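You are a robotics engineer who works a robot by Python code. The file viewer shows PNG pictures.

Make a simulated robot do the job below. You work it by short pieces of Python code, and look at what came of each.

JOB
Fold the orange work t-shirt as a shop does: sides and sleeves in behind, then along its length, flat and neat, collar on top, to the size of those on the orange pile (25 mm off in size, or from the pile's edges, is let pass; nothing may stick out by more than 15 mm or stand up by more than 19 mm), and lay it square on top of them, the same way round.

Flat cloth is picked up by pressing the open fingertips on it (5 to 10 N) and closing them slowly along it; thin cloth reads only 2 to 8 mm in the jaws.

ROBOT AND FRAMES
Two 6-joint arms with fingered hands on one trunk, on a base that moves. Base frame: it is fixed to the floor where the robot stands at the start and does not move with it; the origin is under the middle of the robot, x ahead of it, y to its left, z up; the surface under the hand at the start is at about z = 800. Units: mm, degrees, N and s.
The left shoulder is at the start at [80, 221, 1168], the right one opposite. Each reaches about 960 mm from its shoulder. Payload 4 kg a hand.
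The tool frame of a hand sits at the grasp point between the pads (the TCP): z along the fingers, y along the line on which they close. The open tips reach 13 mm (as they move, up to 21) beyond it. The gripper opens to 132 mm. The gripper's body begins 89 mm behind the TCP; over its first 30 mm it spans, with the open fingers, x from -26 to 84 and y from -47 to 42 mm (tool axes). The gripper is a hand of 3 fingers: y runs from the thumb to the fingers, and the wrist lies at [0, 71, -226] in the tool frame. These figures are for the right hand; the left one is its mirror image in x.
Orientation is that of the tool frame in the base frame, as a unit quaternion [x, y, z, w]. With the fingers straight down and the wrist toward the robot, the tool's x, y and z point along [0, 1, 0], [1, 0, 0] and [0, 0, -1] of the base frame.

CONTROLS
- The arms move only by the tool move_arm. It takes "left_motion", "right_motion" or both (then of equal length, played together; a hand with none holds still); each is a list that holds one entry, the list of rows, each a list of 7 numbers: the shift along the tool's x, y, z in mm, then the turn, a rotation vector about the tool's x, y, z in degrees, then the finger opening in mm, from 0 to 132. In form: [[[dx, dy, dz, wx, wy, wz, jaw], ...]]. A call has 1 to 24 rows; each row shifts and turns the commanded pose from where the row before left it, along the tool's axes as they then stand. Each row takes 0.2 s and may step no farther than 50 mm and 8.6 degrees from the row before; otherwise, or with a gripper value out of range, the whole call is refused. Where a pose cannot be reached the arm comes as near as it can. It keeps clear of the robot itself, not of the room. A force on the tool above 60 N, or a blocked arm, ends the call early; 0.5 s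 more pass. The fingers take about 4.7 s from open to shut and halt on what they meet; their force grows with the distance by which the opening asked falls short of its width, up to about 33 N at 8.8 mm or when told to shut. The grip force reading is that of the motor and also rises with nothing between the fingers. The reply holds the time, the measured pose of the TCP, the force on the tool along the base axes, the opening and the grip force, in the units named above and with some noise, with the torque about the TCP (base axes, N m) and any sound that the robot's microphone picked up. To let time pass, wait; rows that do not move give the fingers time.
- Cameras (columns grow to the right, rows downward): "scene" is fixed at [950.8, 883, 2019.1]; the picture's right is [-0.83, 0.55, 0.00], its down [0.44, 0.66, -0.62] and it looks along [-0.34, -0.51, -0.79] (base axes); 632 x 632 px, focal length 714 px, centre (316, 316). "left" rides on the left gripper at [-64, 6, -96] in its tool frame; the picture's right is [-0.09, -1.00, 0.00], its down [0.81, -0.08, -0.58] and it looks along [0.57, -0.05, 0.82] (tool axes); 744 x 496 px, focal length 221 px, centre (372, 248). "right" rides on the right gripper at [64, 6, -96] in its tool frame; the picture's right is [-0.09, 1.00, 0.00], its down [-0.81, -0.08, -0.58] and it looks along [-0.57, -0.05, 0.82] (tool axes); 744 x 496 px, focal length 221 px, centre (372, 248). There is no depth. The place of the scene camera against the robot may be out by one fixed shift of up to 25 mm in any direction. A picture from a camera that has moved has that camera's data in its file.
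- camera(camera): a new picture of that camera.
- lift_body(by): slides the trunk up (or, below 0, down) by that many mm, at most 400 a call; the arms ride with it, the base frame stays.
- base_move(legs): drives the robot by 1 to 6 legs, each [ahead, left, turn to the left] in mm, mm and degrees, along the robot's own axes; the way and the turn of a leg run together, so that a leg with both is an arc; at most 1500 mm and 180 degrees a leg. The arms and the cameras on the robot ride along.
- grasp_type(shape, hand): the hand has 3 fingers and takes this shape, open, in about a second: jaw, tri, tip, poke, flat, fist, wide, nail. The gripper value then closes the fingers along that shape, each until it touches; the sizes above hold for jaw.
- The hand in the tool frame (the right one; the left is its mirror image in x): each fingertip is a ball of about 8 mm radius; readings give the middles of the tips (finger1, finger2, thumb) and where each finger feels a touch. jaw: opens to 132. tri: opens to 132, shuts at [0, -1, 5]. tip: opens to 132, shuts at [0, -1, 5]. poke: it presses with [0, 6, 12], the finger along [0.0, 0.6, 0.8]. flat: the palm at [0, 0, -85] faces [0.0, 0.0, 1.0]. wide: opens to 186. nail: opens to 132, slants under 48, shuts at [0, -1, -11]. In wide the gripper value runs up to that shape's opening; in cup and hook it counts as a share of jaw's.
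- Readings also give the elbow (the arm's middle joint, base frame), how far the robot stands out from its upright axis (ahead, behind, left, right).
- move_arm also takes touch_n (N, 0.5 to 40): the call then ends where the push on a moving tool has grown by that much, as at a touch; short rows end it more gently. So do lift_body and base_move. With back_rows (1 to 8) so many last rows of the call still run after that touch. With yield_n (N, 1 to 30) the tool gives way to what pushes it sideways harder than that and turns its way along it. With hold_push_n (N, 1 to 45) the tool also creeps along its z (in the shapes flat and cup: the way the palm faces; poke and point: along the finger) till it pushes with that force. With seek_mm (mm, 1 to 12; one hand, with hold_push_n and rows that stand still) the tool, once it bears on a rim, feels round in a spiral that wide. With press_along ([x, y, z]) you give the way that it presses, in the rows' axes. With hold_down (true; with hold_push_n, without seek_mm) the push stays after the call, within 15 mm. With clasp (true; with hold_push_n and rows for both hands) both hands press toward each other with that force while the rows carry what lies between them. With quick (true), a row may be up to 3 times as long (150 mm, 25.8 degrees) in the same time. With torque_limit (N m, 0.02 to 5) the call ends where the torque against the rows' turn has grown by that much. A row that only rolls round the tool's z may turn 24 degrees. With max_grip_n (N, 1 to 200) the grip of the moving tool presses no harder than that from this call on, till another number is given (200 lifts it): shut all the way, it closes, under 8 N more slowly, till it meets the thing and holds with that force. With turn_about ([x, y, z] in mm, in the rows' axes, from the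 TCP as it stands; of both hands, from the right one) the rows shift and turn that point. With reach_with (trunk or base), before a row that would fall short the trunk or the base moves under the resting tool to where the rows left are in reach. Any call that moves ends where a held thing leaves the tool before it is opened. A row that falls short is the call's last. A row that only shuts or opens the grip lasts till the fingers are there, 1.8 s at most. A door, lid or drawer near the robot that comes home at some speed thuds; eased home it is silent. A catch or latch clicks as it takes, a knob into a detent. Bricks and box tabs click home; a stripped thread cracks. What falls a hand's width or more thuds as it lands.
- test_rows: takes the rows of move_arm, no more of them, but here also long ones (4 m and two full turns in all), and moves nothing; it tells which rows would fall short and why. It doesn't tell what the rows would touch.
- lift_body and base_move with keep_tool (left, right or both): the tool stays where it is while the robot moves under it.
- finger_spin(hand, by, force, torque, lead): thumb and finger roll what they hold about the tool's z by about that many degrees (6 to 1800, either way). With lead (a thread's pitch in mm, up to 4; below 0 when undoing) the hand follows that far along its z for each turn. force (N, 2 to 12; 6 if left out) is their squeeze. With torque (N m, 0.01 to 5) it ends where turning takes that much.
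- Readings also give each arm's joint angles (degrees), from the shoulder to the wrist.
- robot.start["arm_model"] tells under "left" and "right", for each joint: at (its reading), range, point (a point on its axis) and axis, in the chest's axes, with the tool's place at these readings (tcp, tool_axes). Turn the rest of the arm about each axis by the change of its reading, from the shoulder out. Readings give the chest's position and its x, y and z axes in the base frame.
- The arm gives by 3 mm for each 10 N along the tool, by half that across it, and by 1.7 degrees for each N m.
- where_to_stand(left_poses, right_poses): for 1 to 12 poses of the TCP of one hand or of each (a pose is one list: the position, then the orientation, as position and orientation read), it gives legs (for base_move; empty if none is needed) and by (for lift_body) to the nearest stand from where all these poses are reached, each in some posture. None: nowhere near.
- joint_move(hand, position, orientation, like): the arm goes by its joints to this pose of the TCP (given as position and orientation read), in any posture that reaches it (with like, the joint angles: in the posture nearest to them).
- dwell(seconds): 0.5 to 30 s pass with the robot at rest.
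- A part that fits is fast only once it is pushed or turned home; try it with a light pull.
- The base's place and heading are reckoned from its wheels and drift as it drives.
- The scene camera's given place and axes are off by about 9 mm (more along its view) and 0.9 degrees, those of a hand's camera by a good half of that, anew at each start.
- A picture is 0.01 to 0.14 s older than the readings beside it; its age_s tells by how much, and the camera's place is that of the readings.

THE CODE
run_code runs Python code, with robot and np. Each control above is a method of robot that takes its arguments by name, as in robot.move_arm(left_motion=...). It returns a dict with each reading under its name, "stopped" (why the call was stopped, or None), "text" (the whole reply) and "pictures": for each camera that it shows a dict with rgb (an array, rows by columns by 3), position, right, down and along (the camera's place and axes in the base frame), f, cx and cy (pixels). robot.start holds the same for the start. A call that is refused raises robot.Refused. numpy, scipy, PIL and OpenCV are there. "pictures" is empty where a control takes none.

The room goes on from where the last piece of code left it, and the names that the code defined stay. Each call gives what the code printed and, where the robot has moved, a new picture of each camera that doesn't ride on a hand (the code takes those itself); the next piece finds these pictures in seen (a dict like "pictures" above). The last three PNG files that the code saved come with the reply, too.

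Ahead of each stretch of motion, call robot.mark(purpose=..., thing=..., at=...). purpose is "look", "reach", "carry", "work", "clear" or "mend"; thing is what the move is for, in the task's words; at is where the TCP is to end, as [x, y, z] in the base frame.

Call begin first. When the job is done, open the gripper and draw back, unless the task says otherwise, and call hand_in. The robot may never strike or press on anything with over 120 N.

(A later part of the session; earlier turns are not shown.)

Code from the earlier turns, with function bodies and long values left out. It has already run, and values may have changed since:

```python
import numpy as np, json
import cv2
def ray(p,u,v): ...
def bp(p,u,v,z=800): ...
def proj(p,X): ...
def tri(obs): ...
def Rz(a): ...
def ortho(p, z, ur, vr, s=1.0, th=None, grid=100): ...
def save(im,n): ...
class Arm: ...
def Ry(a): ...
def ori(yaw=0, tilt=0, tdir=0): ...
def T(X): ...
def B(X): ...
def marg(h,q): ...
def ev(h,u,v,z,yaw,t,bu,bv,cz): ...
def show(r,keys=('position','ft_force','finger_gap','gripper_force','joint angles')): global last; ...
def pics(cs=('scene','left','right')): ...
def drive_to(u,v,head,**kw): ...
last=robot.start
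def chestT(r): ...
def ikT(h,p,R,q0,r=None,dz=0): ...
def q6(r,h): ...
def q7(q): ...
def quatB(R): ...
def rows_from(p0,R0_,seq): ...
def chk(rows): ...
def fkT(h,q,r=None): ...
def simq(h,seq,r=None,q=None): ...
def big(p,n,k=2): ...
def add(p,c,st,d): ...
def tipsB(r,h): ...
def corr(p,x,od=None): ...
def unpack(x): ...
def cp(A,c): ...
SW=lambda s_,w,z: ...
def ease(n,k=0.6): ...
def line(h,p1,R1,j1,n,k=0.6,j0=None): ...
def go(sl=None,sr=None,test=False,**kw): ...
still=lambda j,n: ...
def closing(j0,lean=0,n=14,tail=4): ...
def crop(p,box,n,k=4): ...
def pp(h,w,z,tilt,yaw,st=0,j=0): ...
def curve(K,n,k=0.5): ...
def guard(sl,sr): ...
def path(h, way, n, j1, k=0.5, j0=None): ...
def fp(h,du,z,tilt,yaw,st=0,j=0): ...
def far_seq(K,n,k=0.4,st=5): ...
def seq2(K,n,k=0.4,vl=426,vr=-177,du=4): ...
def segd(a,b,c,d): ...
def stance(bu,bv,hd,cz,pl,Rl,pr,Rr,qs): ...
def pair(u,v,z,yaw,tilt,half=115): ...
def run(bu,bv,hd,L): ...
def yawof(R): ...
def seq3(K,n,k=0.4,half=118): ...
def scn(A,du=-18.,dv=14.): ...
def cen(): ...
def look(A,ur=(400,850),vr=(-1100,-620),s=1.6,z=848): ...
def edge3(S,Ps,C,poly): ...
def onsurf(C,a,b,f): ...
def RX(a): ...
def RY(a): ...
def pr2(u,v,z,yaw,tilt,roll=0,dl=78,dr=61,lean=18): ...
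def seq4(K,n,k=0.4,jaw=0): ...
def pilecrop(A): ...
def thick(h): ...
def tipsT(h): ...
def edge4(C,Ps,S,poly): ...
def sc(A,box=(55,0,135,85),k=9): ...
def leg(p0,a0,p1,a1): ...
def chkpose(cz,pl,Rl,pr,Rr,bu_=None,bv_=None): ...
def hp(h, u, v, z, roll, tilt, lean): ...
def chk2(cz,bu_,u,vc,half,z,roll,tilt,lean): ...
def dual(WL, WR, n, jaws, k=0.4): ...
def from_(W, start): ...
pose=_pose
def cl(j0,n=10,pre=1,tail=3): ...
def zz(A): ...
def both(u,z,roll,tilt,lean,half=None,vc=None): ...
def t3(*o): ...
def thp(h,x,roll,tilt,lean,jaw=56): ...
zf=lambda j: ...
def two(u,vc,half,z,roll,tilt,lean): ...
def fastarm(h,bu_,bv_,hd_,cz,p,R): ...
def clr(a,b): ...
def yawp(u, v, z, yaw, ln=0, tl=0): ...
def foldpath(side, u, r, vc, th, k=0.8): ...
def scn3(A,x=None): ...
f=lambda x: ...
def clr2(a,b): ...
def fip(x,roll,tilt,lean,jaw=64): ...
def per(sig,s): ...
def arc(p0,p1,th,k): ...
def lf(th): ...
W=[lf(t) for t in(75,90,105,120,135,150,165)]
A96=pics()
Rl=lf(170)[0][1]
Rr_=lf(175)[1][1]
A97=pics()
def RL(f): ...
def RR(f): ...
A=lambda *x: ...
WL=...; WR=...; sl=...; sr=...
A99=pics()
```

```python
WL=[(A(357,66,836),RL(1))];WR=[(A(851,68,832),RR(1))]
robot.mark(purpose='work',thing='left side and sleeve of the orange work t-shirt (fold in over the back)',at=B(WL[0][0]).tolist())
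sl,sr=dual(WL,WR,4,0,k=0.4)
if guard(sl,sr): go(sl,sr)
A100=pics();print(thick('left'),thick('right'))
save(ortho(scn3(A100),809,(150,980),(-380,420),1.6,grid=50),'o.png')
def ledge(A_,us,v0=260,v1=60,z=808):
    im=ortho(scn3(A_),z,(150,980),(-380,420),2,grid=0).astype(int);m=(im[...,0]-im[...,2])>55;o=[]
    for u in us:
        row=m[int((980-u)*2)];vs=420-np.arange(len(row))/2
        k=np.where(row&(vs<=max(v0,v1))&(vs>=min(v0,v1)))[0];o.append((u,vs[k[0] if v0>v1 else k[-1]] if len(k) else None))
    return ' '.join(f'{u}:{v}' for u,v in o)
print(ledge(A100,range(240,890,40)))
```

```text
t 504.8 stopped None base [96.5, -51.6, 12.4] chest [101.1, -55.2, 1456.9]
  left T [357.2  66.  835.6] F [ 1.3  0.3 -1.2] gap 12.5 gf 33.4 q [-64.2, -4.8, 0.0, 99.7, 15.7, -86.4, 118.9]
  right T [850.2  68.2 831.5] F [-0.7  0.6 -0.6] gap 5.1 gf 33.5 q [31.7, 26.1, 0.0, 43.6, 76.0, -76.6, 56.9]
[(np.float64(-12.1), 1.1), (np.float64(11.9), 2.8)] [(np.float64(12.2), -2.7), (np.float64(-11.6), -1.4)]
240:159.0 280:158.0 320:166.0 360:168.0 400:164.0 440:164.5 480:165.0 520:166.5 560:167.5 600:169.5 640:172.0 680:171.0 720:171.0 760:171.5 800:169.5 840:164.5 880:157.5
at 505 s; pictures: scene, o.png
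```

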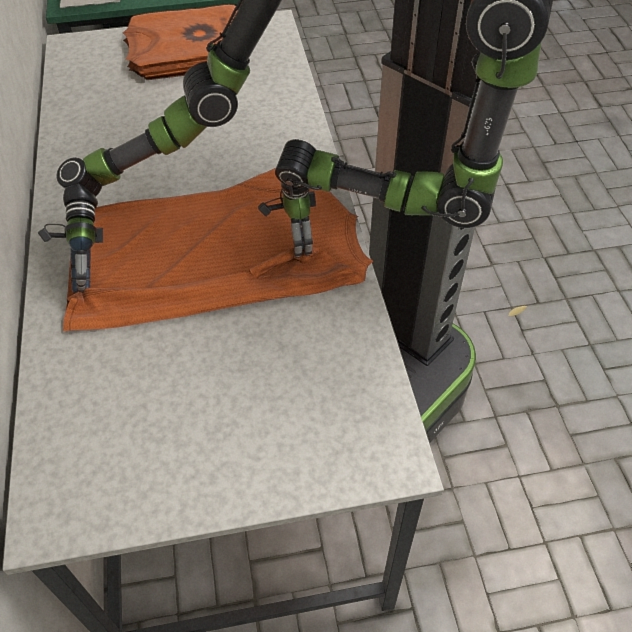

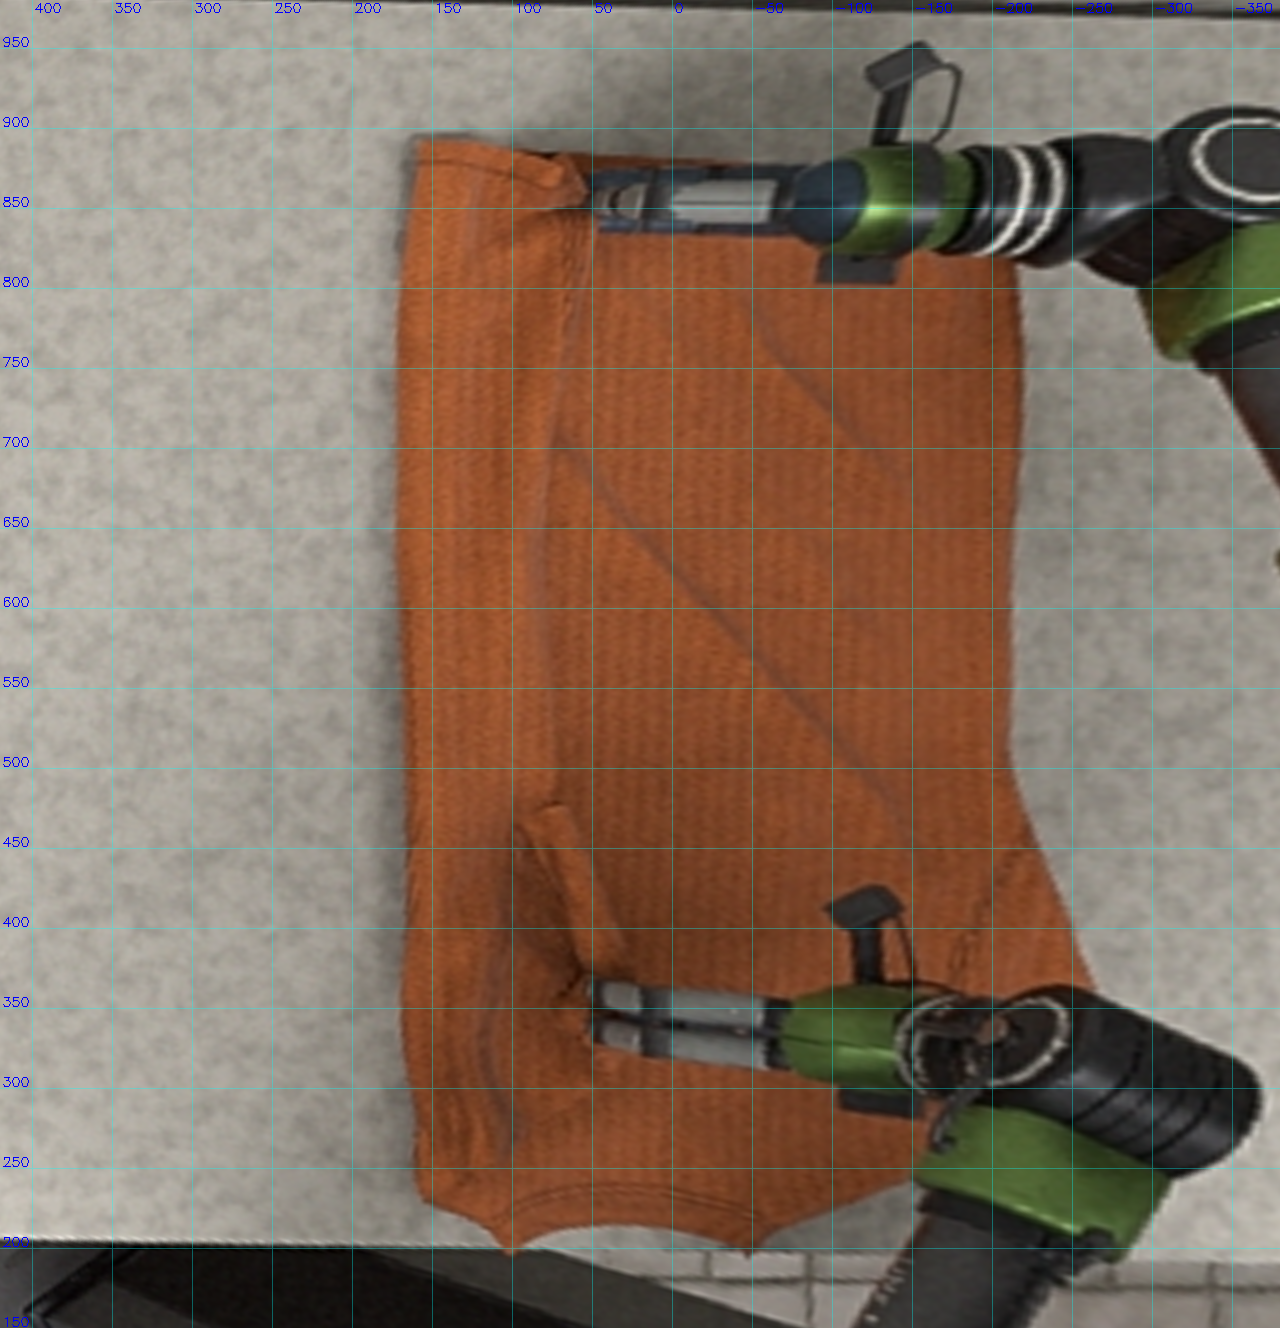

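```python
robot.mark(purpose='clear',thing='left side and sleeve of the orange work t-shirt',at=B([357,60,875]).tolist())
pl,Rl=pose(last,'left');pr_,Rr_=pose(last,'right')
sl,sr=dual([(A(357,62,850),RL(.8)),(A(357,66,880),RL(.5))],[(A(850,60,846),RR(1)),(A(848,50,880),RR(.8))],7,[26,36,46],k=0.35)
sl=[(pl,Rl,j) for j in(9,18,26)]+sl;sr=[(pr_,Rr_,j) for j in(9,18,26)]+sr
if guard(sl,sr): go(sl,sr)
A101=pics()
save(ortho(scn3(A101),809,(150,980),(-380,420),1.6,grid=50),'o.png');big(A101['left'],'l.png',2);big(A101['right'],'r.png',2)
print(ledge(A101,range(240,890,40)))
```

```text
t 508.1 stopped None base [96.5, -51.6, 12.4] chest [100.4, -54.5, 1456.9]
  left T [357.4  66.1 880.2] F [-0.   0.3 -1.7] gap 46.1 gf 0.0 q [-61.7, -15.7, 0.0, 115.8, 19.2, -72.8, 119.3]
  right T [847.2  49.7 880.5] F [ 0.7 -0.2 -0.8] gap 44.6 gf 0.0 q [31.7, 19.5, 0.0, 65.5, 66.7, -80.0, 69.7]
240:158.5 280:158.0 320:166.0 360:168.5 400:164.5 440:165.0 480:166.0 520:169.0 560:169.5 600:170.5 640:173.0 680:173.5 720:173.5 760:173.0 800:171.0 840:166.5 880:160.5
at 508 s; pictures: scene, o.png, l.png, r.png
```

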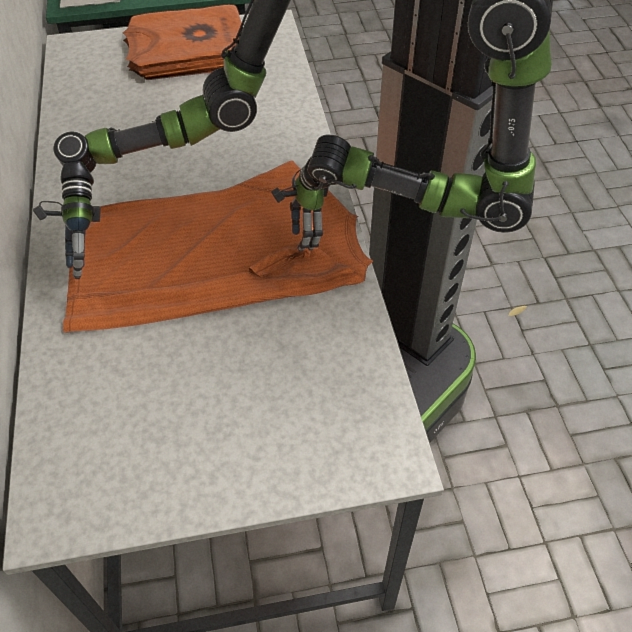

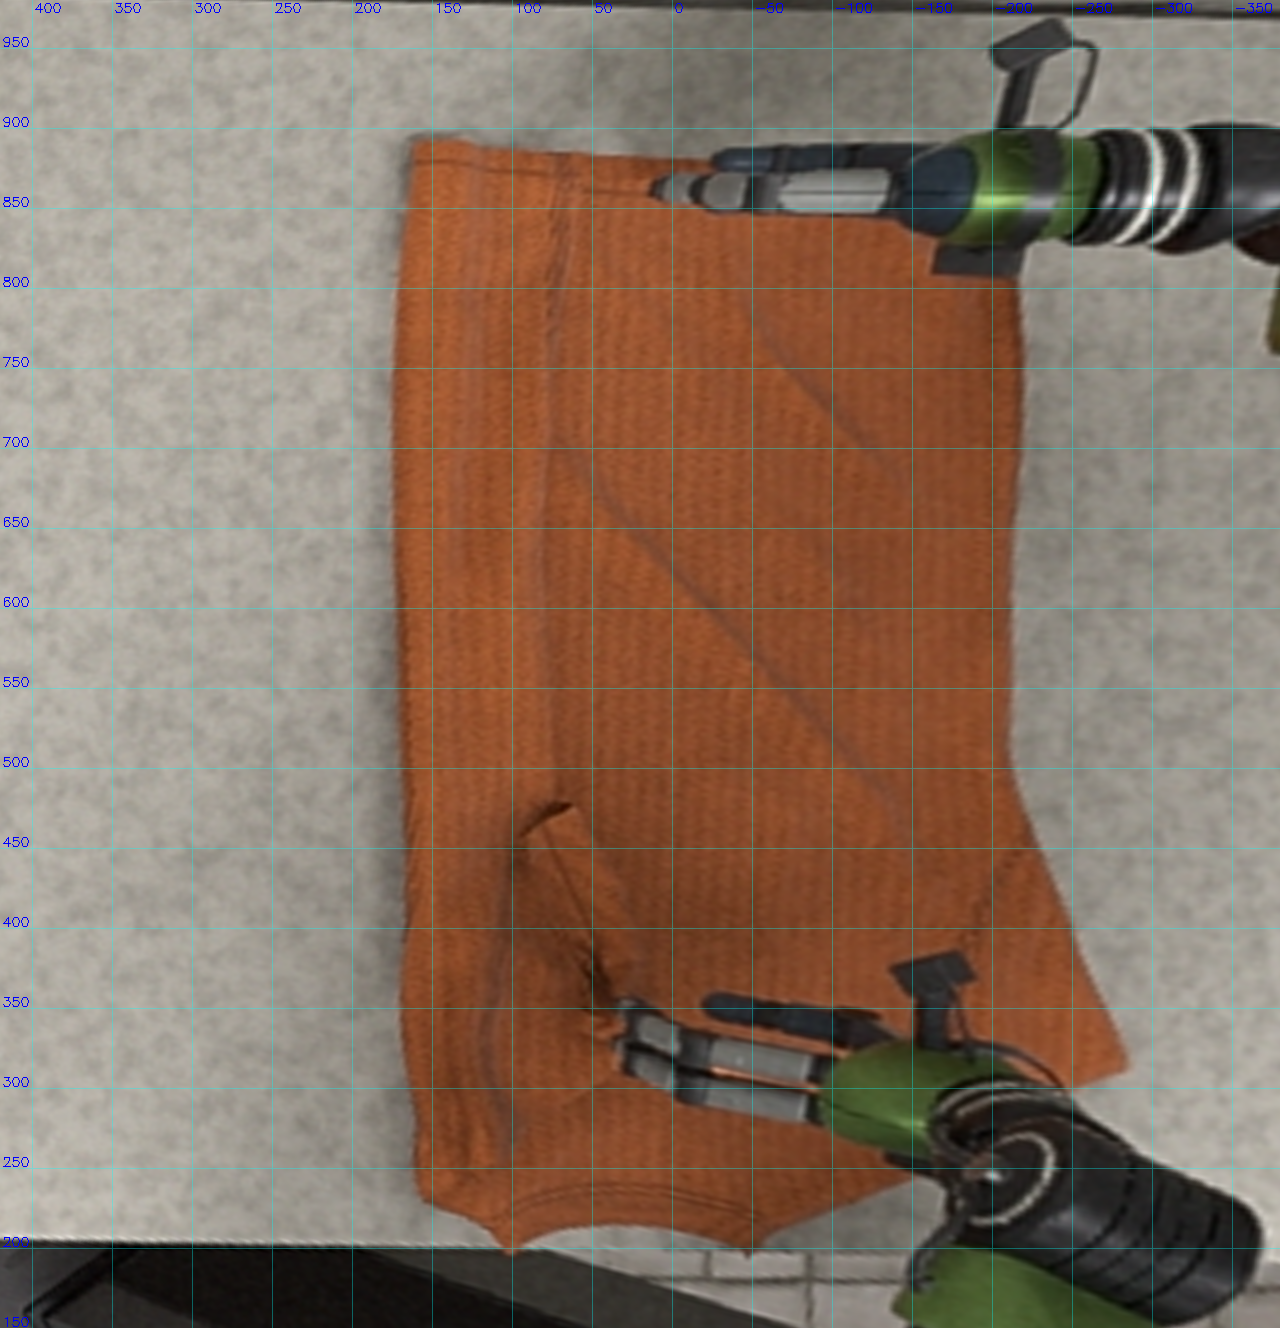

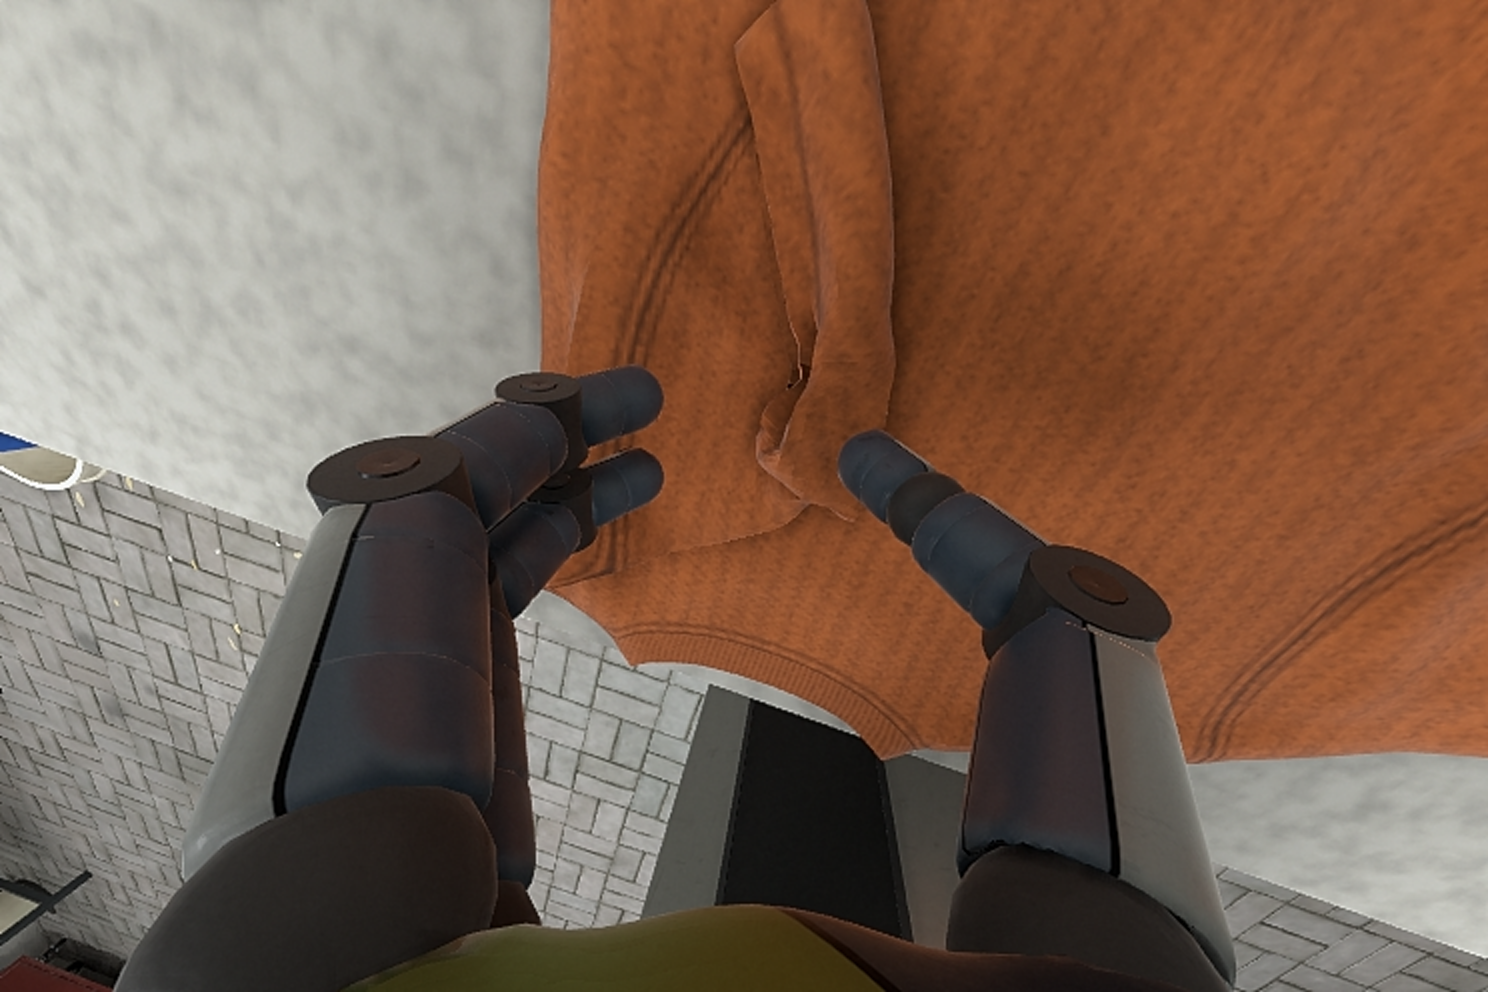

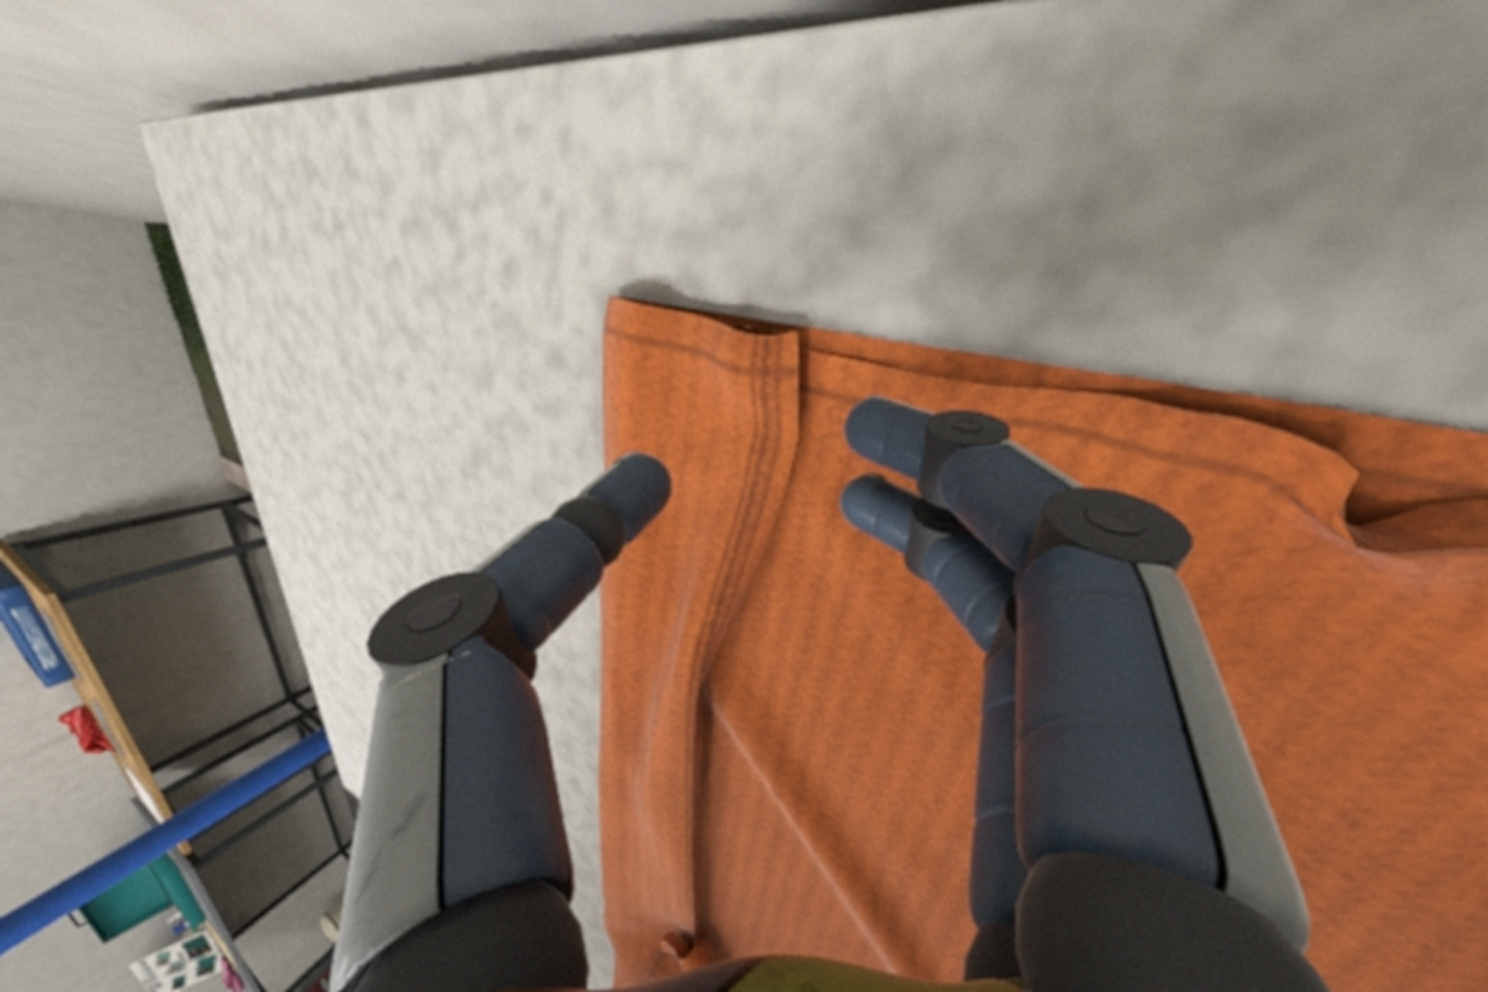

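```python
A102=pics()
print(type(A102), list(A102.keys()))
import inspect
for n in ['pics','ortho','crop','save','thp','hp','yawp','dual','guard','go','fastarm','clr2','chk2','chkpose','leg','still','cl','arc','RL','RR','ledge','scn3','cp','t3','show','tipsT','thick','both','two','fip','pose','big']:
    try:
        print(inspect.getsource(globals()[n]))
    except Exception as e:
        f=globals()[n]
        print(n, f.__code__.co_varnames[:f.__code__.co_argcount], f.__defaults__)
```

```text
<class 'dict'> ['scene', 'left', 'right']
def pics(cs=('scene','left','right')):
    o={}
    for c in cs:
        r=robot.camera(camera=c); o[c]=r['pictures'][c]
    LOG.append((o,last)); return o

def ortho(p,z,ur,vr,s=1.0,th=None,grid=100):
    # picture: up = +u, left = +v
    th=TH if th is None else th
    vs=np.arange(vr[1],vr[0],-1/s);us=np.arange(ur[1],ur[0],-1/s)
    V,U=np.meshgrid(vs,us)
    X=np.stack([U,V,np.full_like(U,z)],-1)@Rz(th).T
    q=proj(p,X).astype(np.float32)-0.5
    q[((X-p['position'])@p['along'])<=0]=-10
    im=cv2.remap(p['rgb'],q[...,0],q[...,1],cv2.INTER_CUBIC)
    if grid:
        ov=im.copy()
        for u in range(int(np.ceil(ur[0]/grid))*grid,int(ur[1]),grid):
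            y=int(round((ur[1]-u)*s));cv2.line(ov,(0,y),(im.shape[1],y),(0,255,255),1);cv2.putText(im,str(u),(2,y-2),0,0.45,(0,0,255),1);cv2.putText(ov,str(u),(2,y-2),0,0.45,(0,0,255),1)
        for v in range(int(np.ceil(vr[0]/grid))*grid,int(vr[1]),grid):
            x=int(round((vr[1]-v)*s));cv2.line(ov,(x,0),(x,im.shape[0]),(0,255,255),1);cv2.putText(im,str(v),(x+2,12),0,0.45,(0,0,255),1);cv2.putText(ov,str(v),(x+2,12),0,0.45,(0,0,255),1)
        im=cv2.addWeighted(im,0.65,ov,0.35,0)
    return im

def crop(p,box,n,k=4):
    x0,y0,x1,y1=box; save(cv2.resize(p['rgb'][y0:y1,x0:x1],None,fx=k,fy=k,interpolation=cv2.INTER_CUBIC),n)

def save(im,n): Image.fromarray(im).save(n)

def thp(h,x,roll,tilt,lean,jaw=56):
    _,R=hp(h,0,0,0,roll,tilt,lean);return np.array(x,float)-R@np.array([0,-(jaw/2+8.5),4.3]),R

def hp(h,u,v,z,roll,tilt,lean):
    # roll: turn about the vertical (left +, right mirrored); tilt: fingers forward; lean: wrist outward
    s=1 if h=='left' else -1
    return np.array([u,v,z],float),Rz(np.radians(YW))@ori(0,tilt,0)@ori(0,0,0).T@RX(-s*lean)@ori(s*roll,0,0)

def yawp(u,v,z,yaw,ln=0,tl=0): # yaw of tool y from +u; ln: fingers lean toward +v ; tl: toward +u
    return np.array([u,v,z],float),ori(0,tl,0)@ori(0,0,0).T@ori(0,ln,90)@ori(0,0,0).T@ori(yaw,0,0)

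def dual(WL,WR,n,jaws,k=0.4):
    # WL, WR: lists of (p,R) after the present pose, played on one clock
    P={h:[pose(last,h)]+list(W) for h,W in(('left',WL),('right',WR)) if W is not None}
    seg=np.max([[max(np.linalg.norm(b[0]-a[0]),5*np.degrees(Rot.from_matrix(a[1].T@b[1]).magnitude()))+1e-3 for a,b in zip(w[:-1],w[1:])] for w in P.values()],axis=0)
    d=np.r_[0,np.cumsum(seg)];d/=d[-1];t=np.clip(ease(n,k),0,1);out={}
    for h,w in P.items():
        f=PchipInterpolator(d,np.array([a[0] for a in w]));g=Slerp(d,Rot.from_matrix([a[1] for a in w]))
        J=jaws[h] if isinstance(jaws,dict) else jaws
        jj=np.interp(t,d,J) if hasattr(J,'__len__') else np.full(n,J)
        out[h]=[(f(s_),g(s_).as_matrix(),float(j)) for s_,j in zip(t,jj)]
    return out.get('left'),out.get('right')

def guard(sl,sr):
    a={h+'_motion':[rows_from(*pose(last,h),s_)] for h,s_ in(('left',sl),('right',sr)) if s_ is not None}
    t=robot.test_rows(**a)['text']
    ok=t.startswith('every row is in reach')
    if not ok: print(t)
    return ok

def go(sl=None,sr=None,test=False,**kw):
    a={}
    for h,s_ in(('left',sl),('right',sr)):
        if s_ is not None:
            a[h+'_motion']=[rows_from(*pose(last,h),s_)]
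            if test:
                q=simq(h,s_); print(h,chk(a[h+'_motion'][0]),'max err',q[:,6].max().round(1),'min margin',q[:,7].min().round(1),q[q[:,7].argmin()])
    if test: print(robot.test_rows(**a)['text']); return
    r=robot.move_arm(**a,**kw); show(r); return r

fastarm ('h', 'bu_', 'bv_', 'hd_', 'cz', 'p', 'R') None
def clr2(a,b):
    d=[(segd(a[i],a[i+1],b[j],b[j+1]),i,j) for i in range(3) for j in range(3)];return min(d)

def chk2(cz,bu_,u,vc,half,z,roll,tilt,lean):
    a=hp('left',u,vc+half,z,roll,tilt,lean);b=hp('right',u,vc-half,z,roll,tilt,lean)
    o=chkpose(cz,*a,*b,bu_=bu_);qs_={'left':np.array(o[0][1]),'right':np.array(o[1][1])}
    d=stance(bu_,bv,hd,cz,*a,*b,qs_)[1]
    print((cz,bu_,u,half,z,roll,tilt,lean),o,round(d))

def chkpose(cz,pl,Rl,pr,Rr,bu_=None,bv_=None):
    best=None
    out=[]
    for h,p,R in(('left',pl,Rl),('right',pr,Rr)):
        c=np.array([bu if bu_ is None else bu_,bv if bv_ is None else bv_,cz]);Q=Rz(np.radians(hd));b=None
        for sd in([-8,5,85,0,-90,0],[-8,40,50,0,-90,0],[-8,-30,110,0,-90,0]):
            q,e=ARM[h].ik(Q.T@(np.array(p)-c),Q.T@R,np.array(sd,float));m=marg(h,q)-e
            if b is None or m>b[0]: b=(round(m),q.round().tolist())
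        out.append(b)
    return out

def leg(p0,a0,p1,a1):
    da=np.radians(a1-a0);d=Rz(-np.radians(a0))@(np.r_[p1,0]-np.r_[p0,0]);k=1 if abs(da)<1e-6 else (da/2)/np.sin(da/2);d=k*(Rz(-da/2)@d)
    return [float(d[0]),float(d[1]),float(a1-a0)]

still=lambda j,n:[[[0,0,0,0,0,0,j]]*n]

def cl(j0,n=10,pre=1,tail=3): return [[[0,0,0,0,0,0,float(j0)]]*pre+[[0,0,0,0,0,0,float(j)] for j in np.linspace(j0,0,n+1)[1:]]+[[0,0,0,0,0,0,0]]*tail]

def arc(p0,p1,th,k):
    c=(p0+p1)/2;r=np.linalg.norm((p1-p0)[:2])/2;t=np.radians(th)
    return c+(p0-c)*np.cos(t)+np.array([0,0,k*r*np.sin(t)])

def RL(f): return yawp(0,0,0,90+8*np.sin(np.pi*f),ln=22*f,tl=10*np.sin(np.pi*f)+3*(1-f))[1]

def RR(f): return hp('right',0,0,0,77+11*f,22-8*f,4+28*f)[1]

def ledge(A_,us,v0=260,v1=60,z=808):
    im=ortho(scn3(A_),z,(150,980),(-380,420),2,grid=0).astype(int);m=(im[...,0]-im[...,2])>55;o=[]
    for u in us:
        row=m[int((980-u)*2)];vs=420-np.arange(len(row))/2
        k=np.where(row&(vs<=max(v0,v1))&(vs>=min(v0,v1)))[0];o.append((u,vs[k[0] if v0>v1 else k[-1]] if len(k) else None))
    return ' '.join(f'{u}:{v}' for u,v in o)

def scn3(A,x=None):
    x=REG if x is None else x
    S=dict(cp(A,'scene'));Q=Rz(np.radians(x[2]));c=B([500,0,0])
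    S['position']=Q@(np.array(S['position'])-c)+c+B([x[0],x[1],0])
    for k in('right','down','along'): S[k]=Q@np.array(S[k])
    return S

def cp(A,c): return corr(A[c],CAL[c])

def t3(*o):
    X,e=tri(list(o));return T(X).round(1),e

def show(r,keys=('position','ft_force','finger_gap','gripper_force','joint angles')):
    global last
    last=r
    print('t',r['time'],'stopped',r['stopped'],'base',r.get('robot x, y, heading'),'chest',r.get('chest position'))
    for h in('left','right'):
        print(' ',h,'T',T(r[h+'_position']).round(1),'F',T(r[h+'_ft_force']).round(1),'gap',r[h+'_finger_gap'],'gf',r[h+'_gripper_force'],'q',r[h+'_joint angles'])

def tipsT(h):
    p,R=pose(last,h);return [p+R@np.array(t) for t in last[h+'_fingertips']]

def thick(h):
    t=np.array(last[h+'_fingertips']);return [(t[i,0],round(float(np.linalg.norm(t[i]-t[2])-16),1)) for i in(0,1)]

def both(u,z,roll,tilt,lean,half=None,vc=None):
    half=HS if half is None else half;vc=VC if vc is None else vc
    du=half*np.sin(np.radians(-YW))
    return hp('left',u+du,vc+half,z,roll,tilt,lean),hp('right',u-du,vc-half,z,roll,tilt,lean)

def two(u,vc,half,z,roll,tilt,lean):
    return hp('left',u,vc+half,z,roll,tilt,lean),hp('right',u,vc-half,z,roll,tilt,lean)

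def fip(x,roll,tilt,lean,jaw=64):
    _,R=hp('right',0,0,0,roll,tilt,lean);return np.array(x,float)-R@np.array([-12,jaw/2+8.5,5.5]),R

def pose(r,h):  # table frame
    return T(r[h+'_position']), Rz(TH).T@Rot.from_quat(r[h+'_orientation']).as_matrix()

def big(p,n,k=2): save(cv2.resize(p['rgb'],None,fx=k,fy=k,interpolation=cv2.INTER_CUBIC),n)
at 508 s; pictures: none, as the robot has not moved
```

```python
save(ortho(scn3(A102),808,(150,980),(-380,300),1.3,grid=50),'o.png')
big(A102['left'],'l.png',2);big(A102['right'],'r.png',2)
show(last)
```

```text
t 508.1 stopped None base [96.5, -51.6, 12.4] chest [100.4, -54.5, 1456.9]
  left T [357.4  66.1 880.2] F [-0.   0.3 -1.7] gap 46.1 gf 0.0 q [-61.7, -15.7, 0.0, 115.8, 19.2, -72.8, 119.3]
  right T [847.2  49.7 880.5] F [ 0.7 -0.2 -0.8] gap 44.6 gf 0.0 q [31.7, 19.5, 0.0, 65.5, 66.7, -80.0, 69.7]
at 508 s; pictures: o.png, l.png, r.png
```

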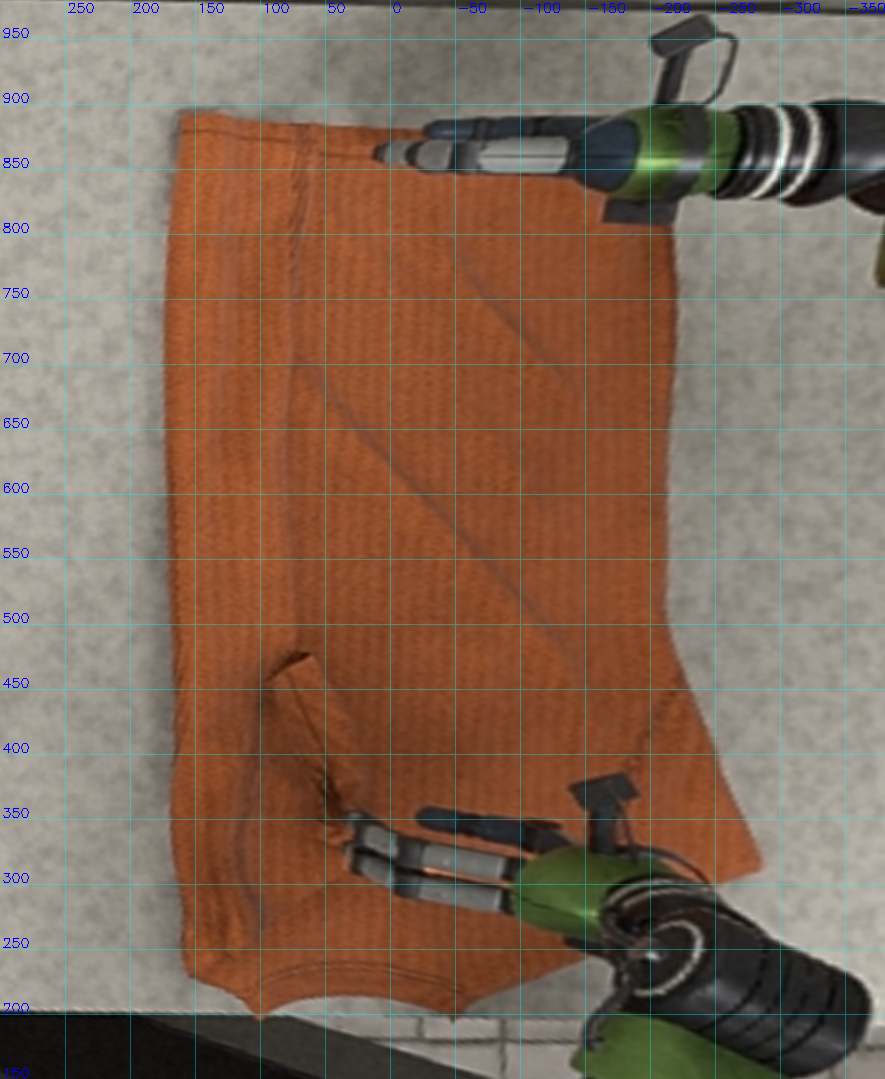

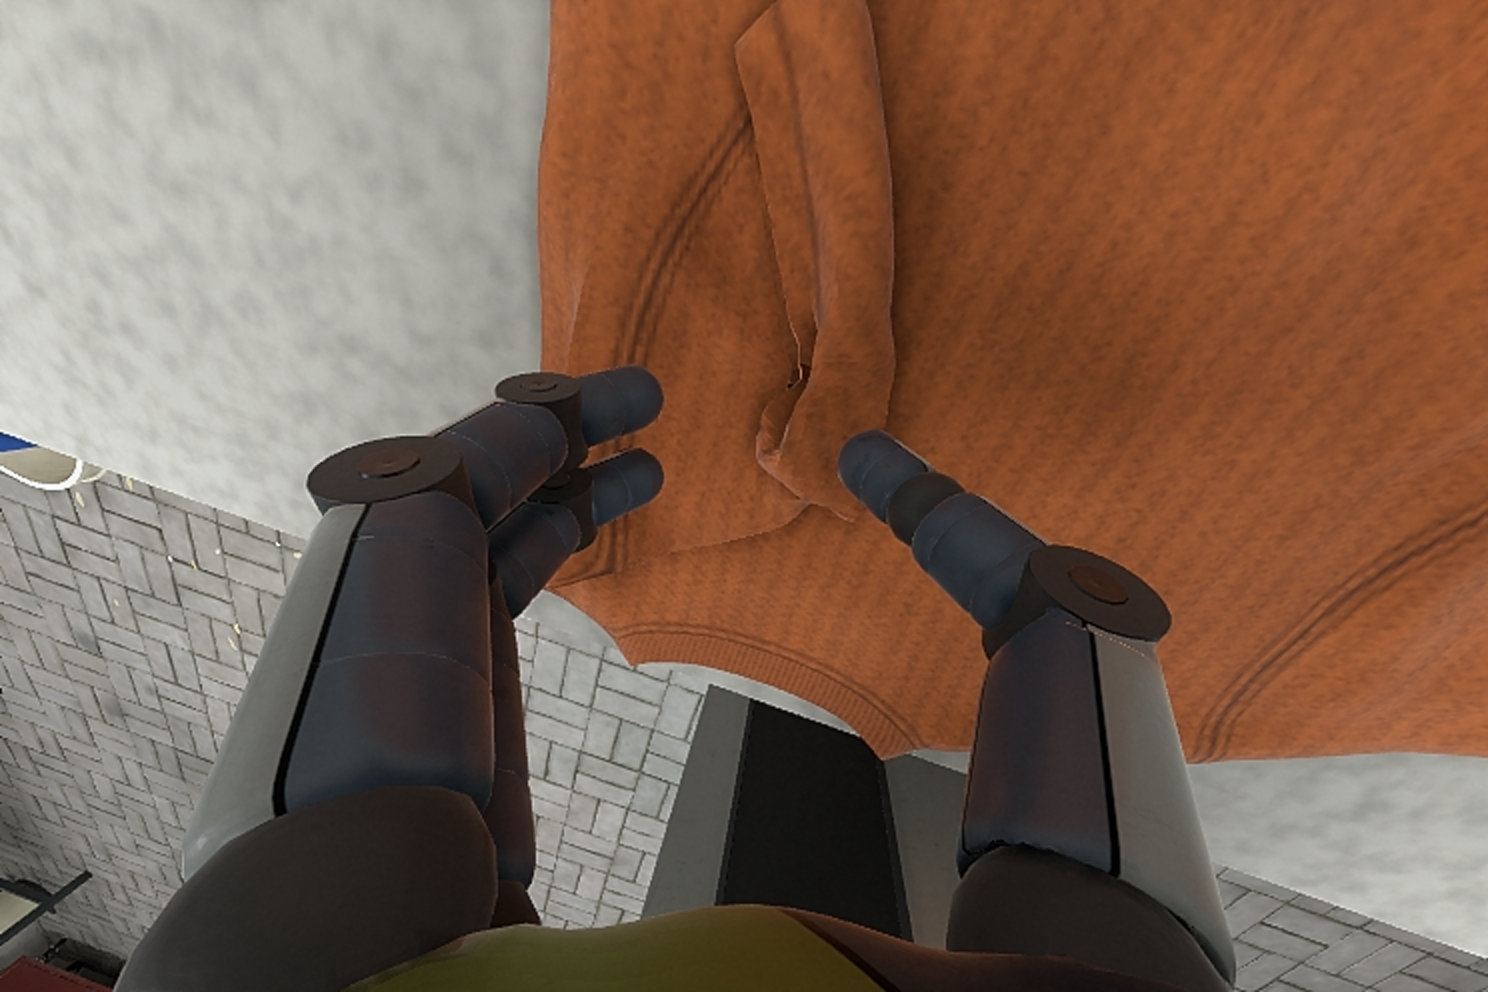

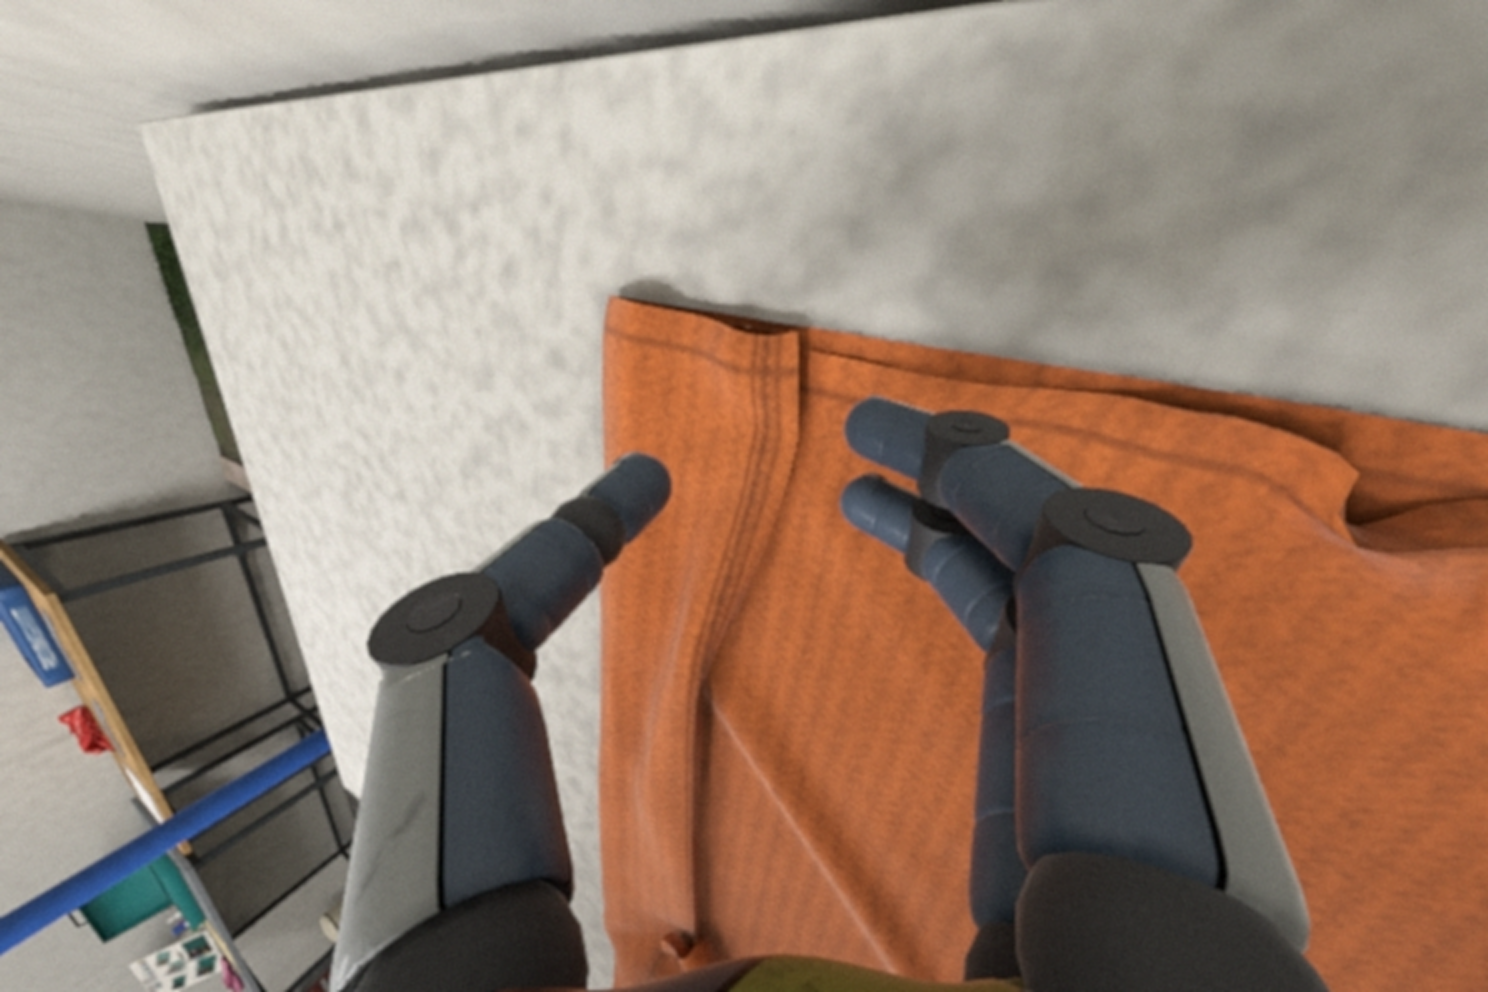

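```python
crop(A102['left'],(300,0,500,300),'l.png',4)
save(ortho(cp(A102,'left'),818,(200,520),(-80,200),3,grid=20),'o.png')
save(ortho(scn3(A102),818,(200,520),(-80,200),3,grid=20),'o2.png')
print(tipsT('left'))
```

```text
[array([364.2,  98.7, 883.6]), array([341.3,  95.8, 877.4]), array([364.3,  36.1, 871.7])]
at 508 s; pictures: l.png, o.png, o2.png
```

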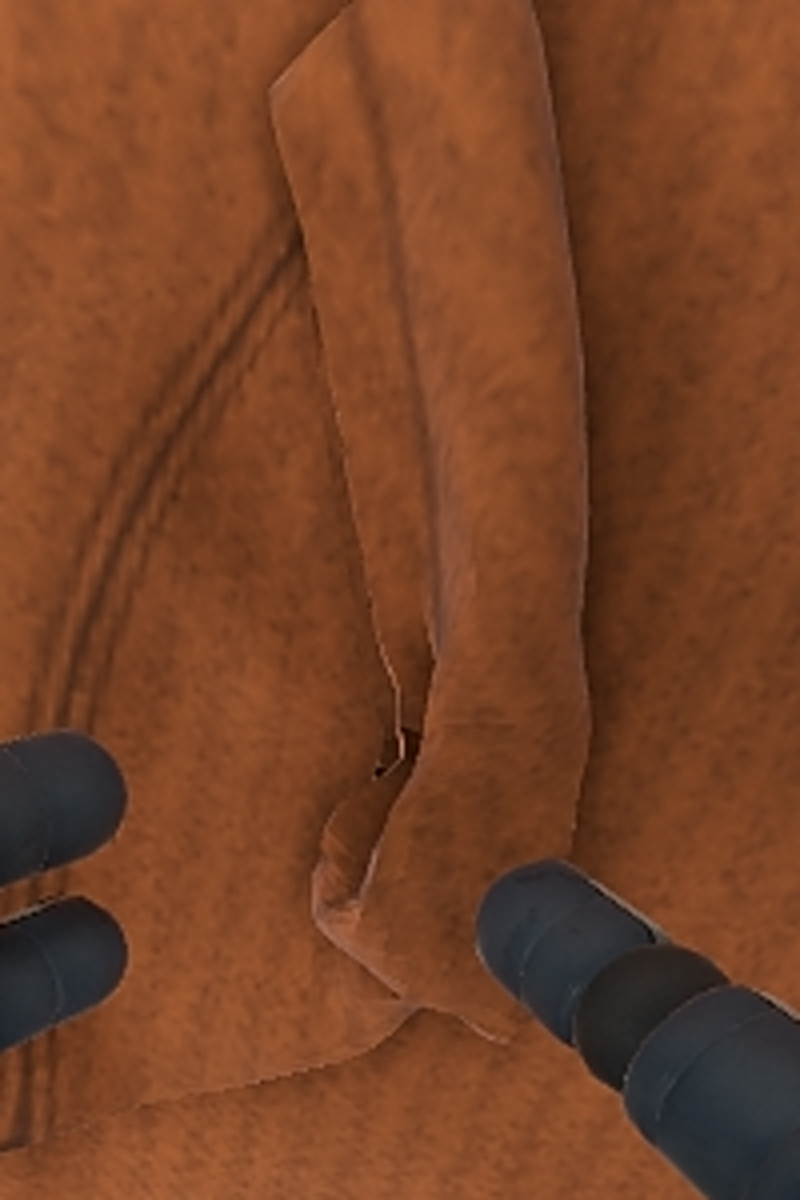

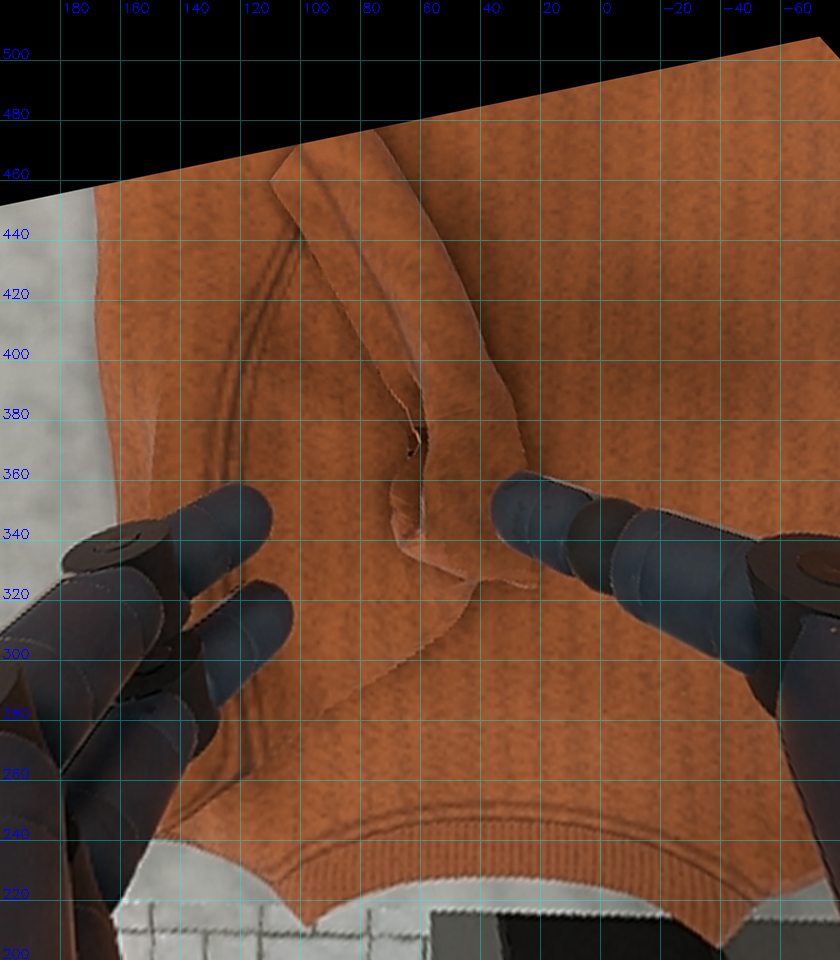

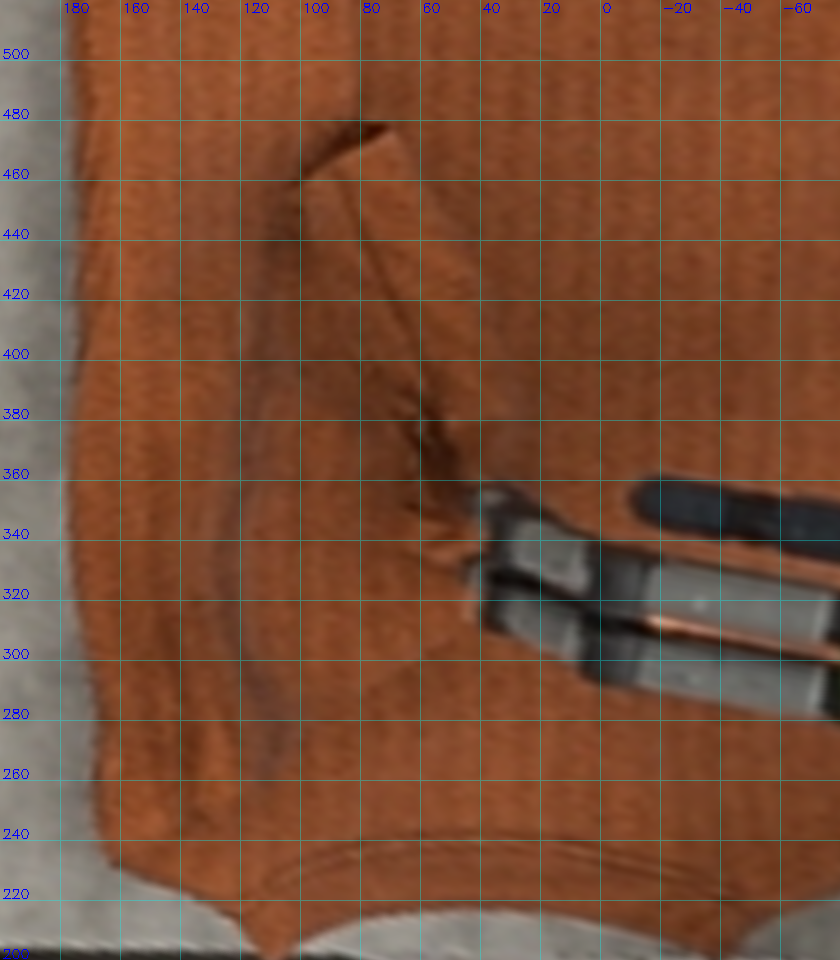

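```python
save(ortho(cp(A102,'right'),808,(740,940),(-240,200),3,grid=20),'o.png')
crop(A102['right'],(500,130,744,330),'r.png',5)
print(tipsT('right'))
```

```text
[array([865.1,  25.2, 866.4]), array([842.7,  24.1, 859.6]), array([842.6,  81. , 889.9])]
at 508 s; pictures: o.png, r.png
```

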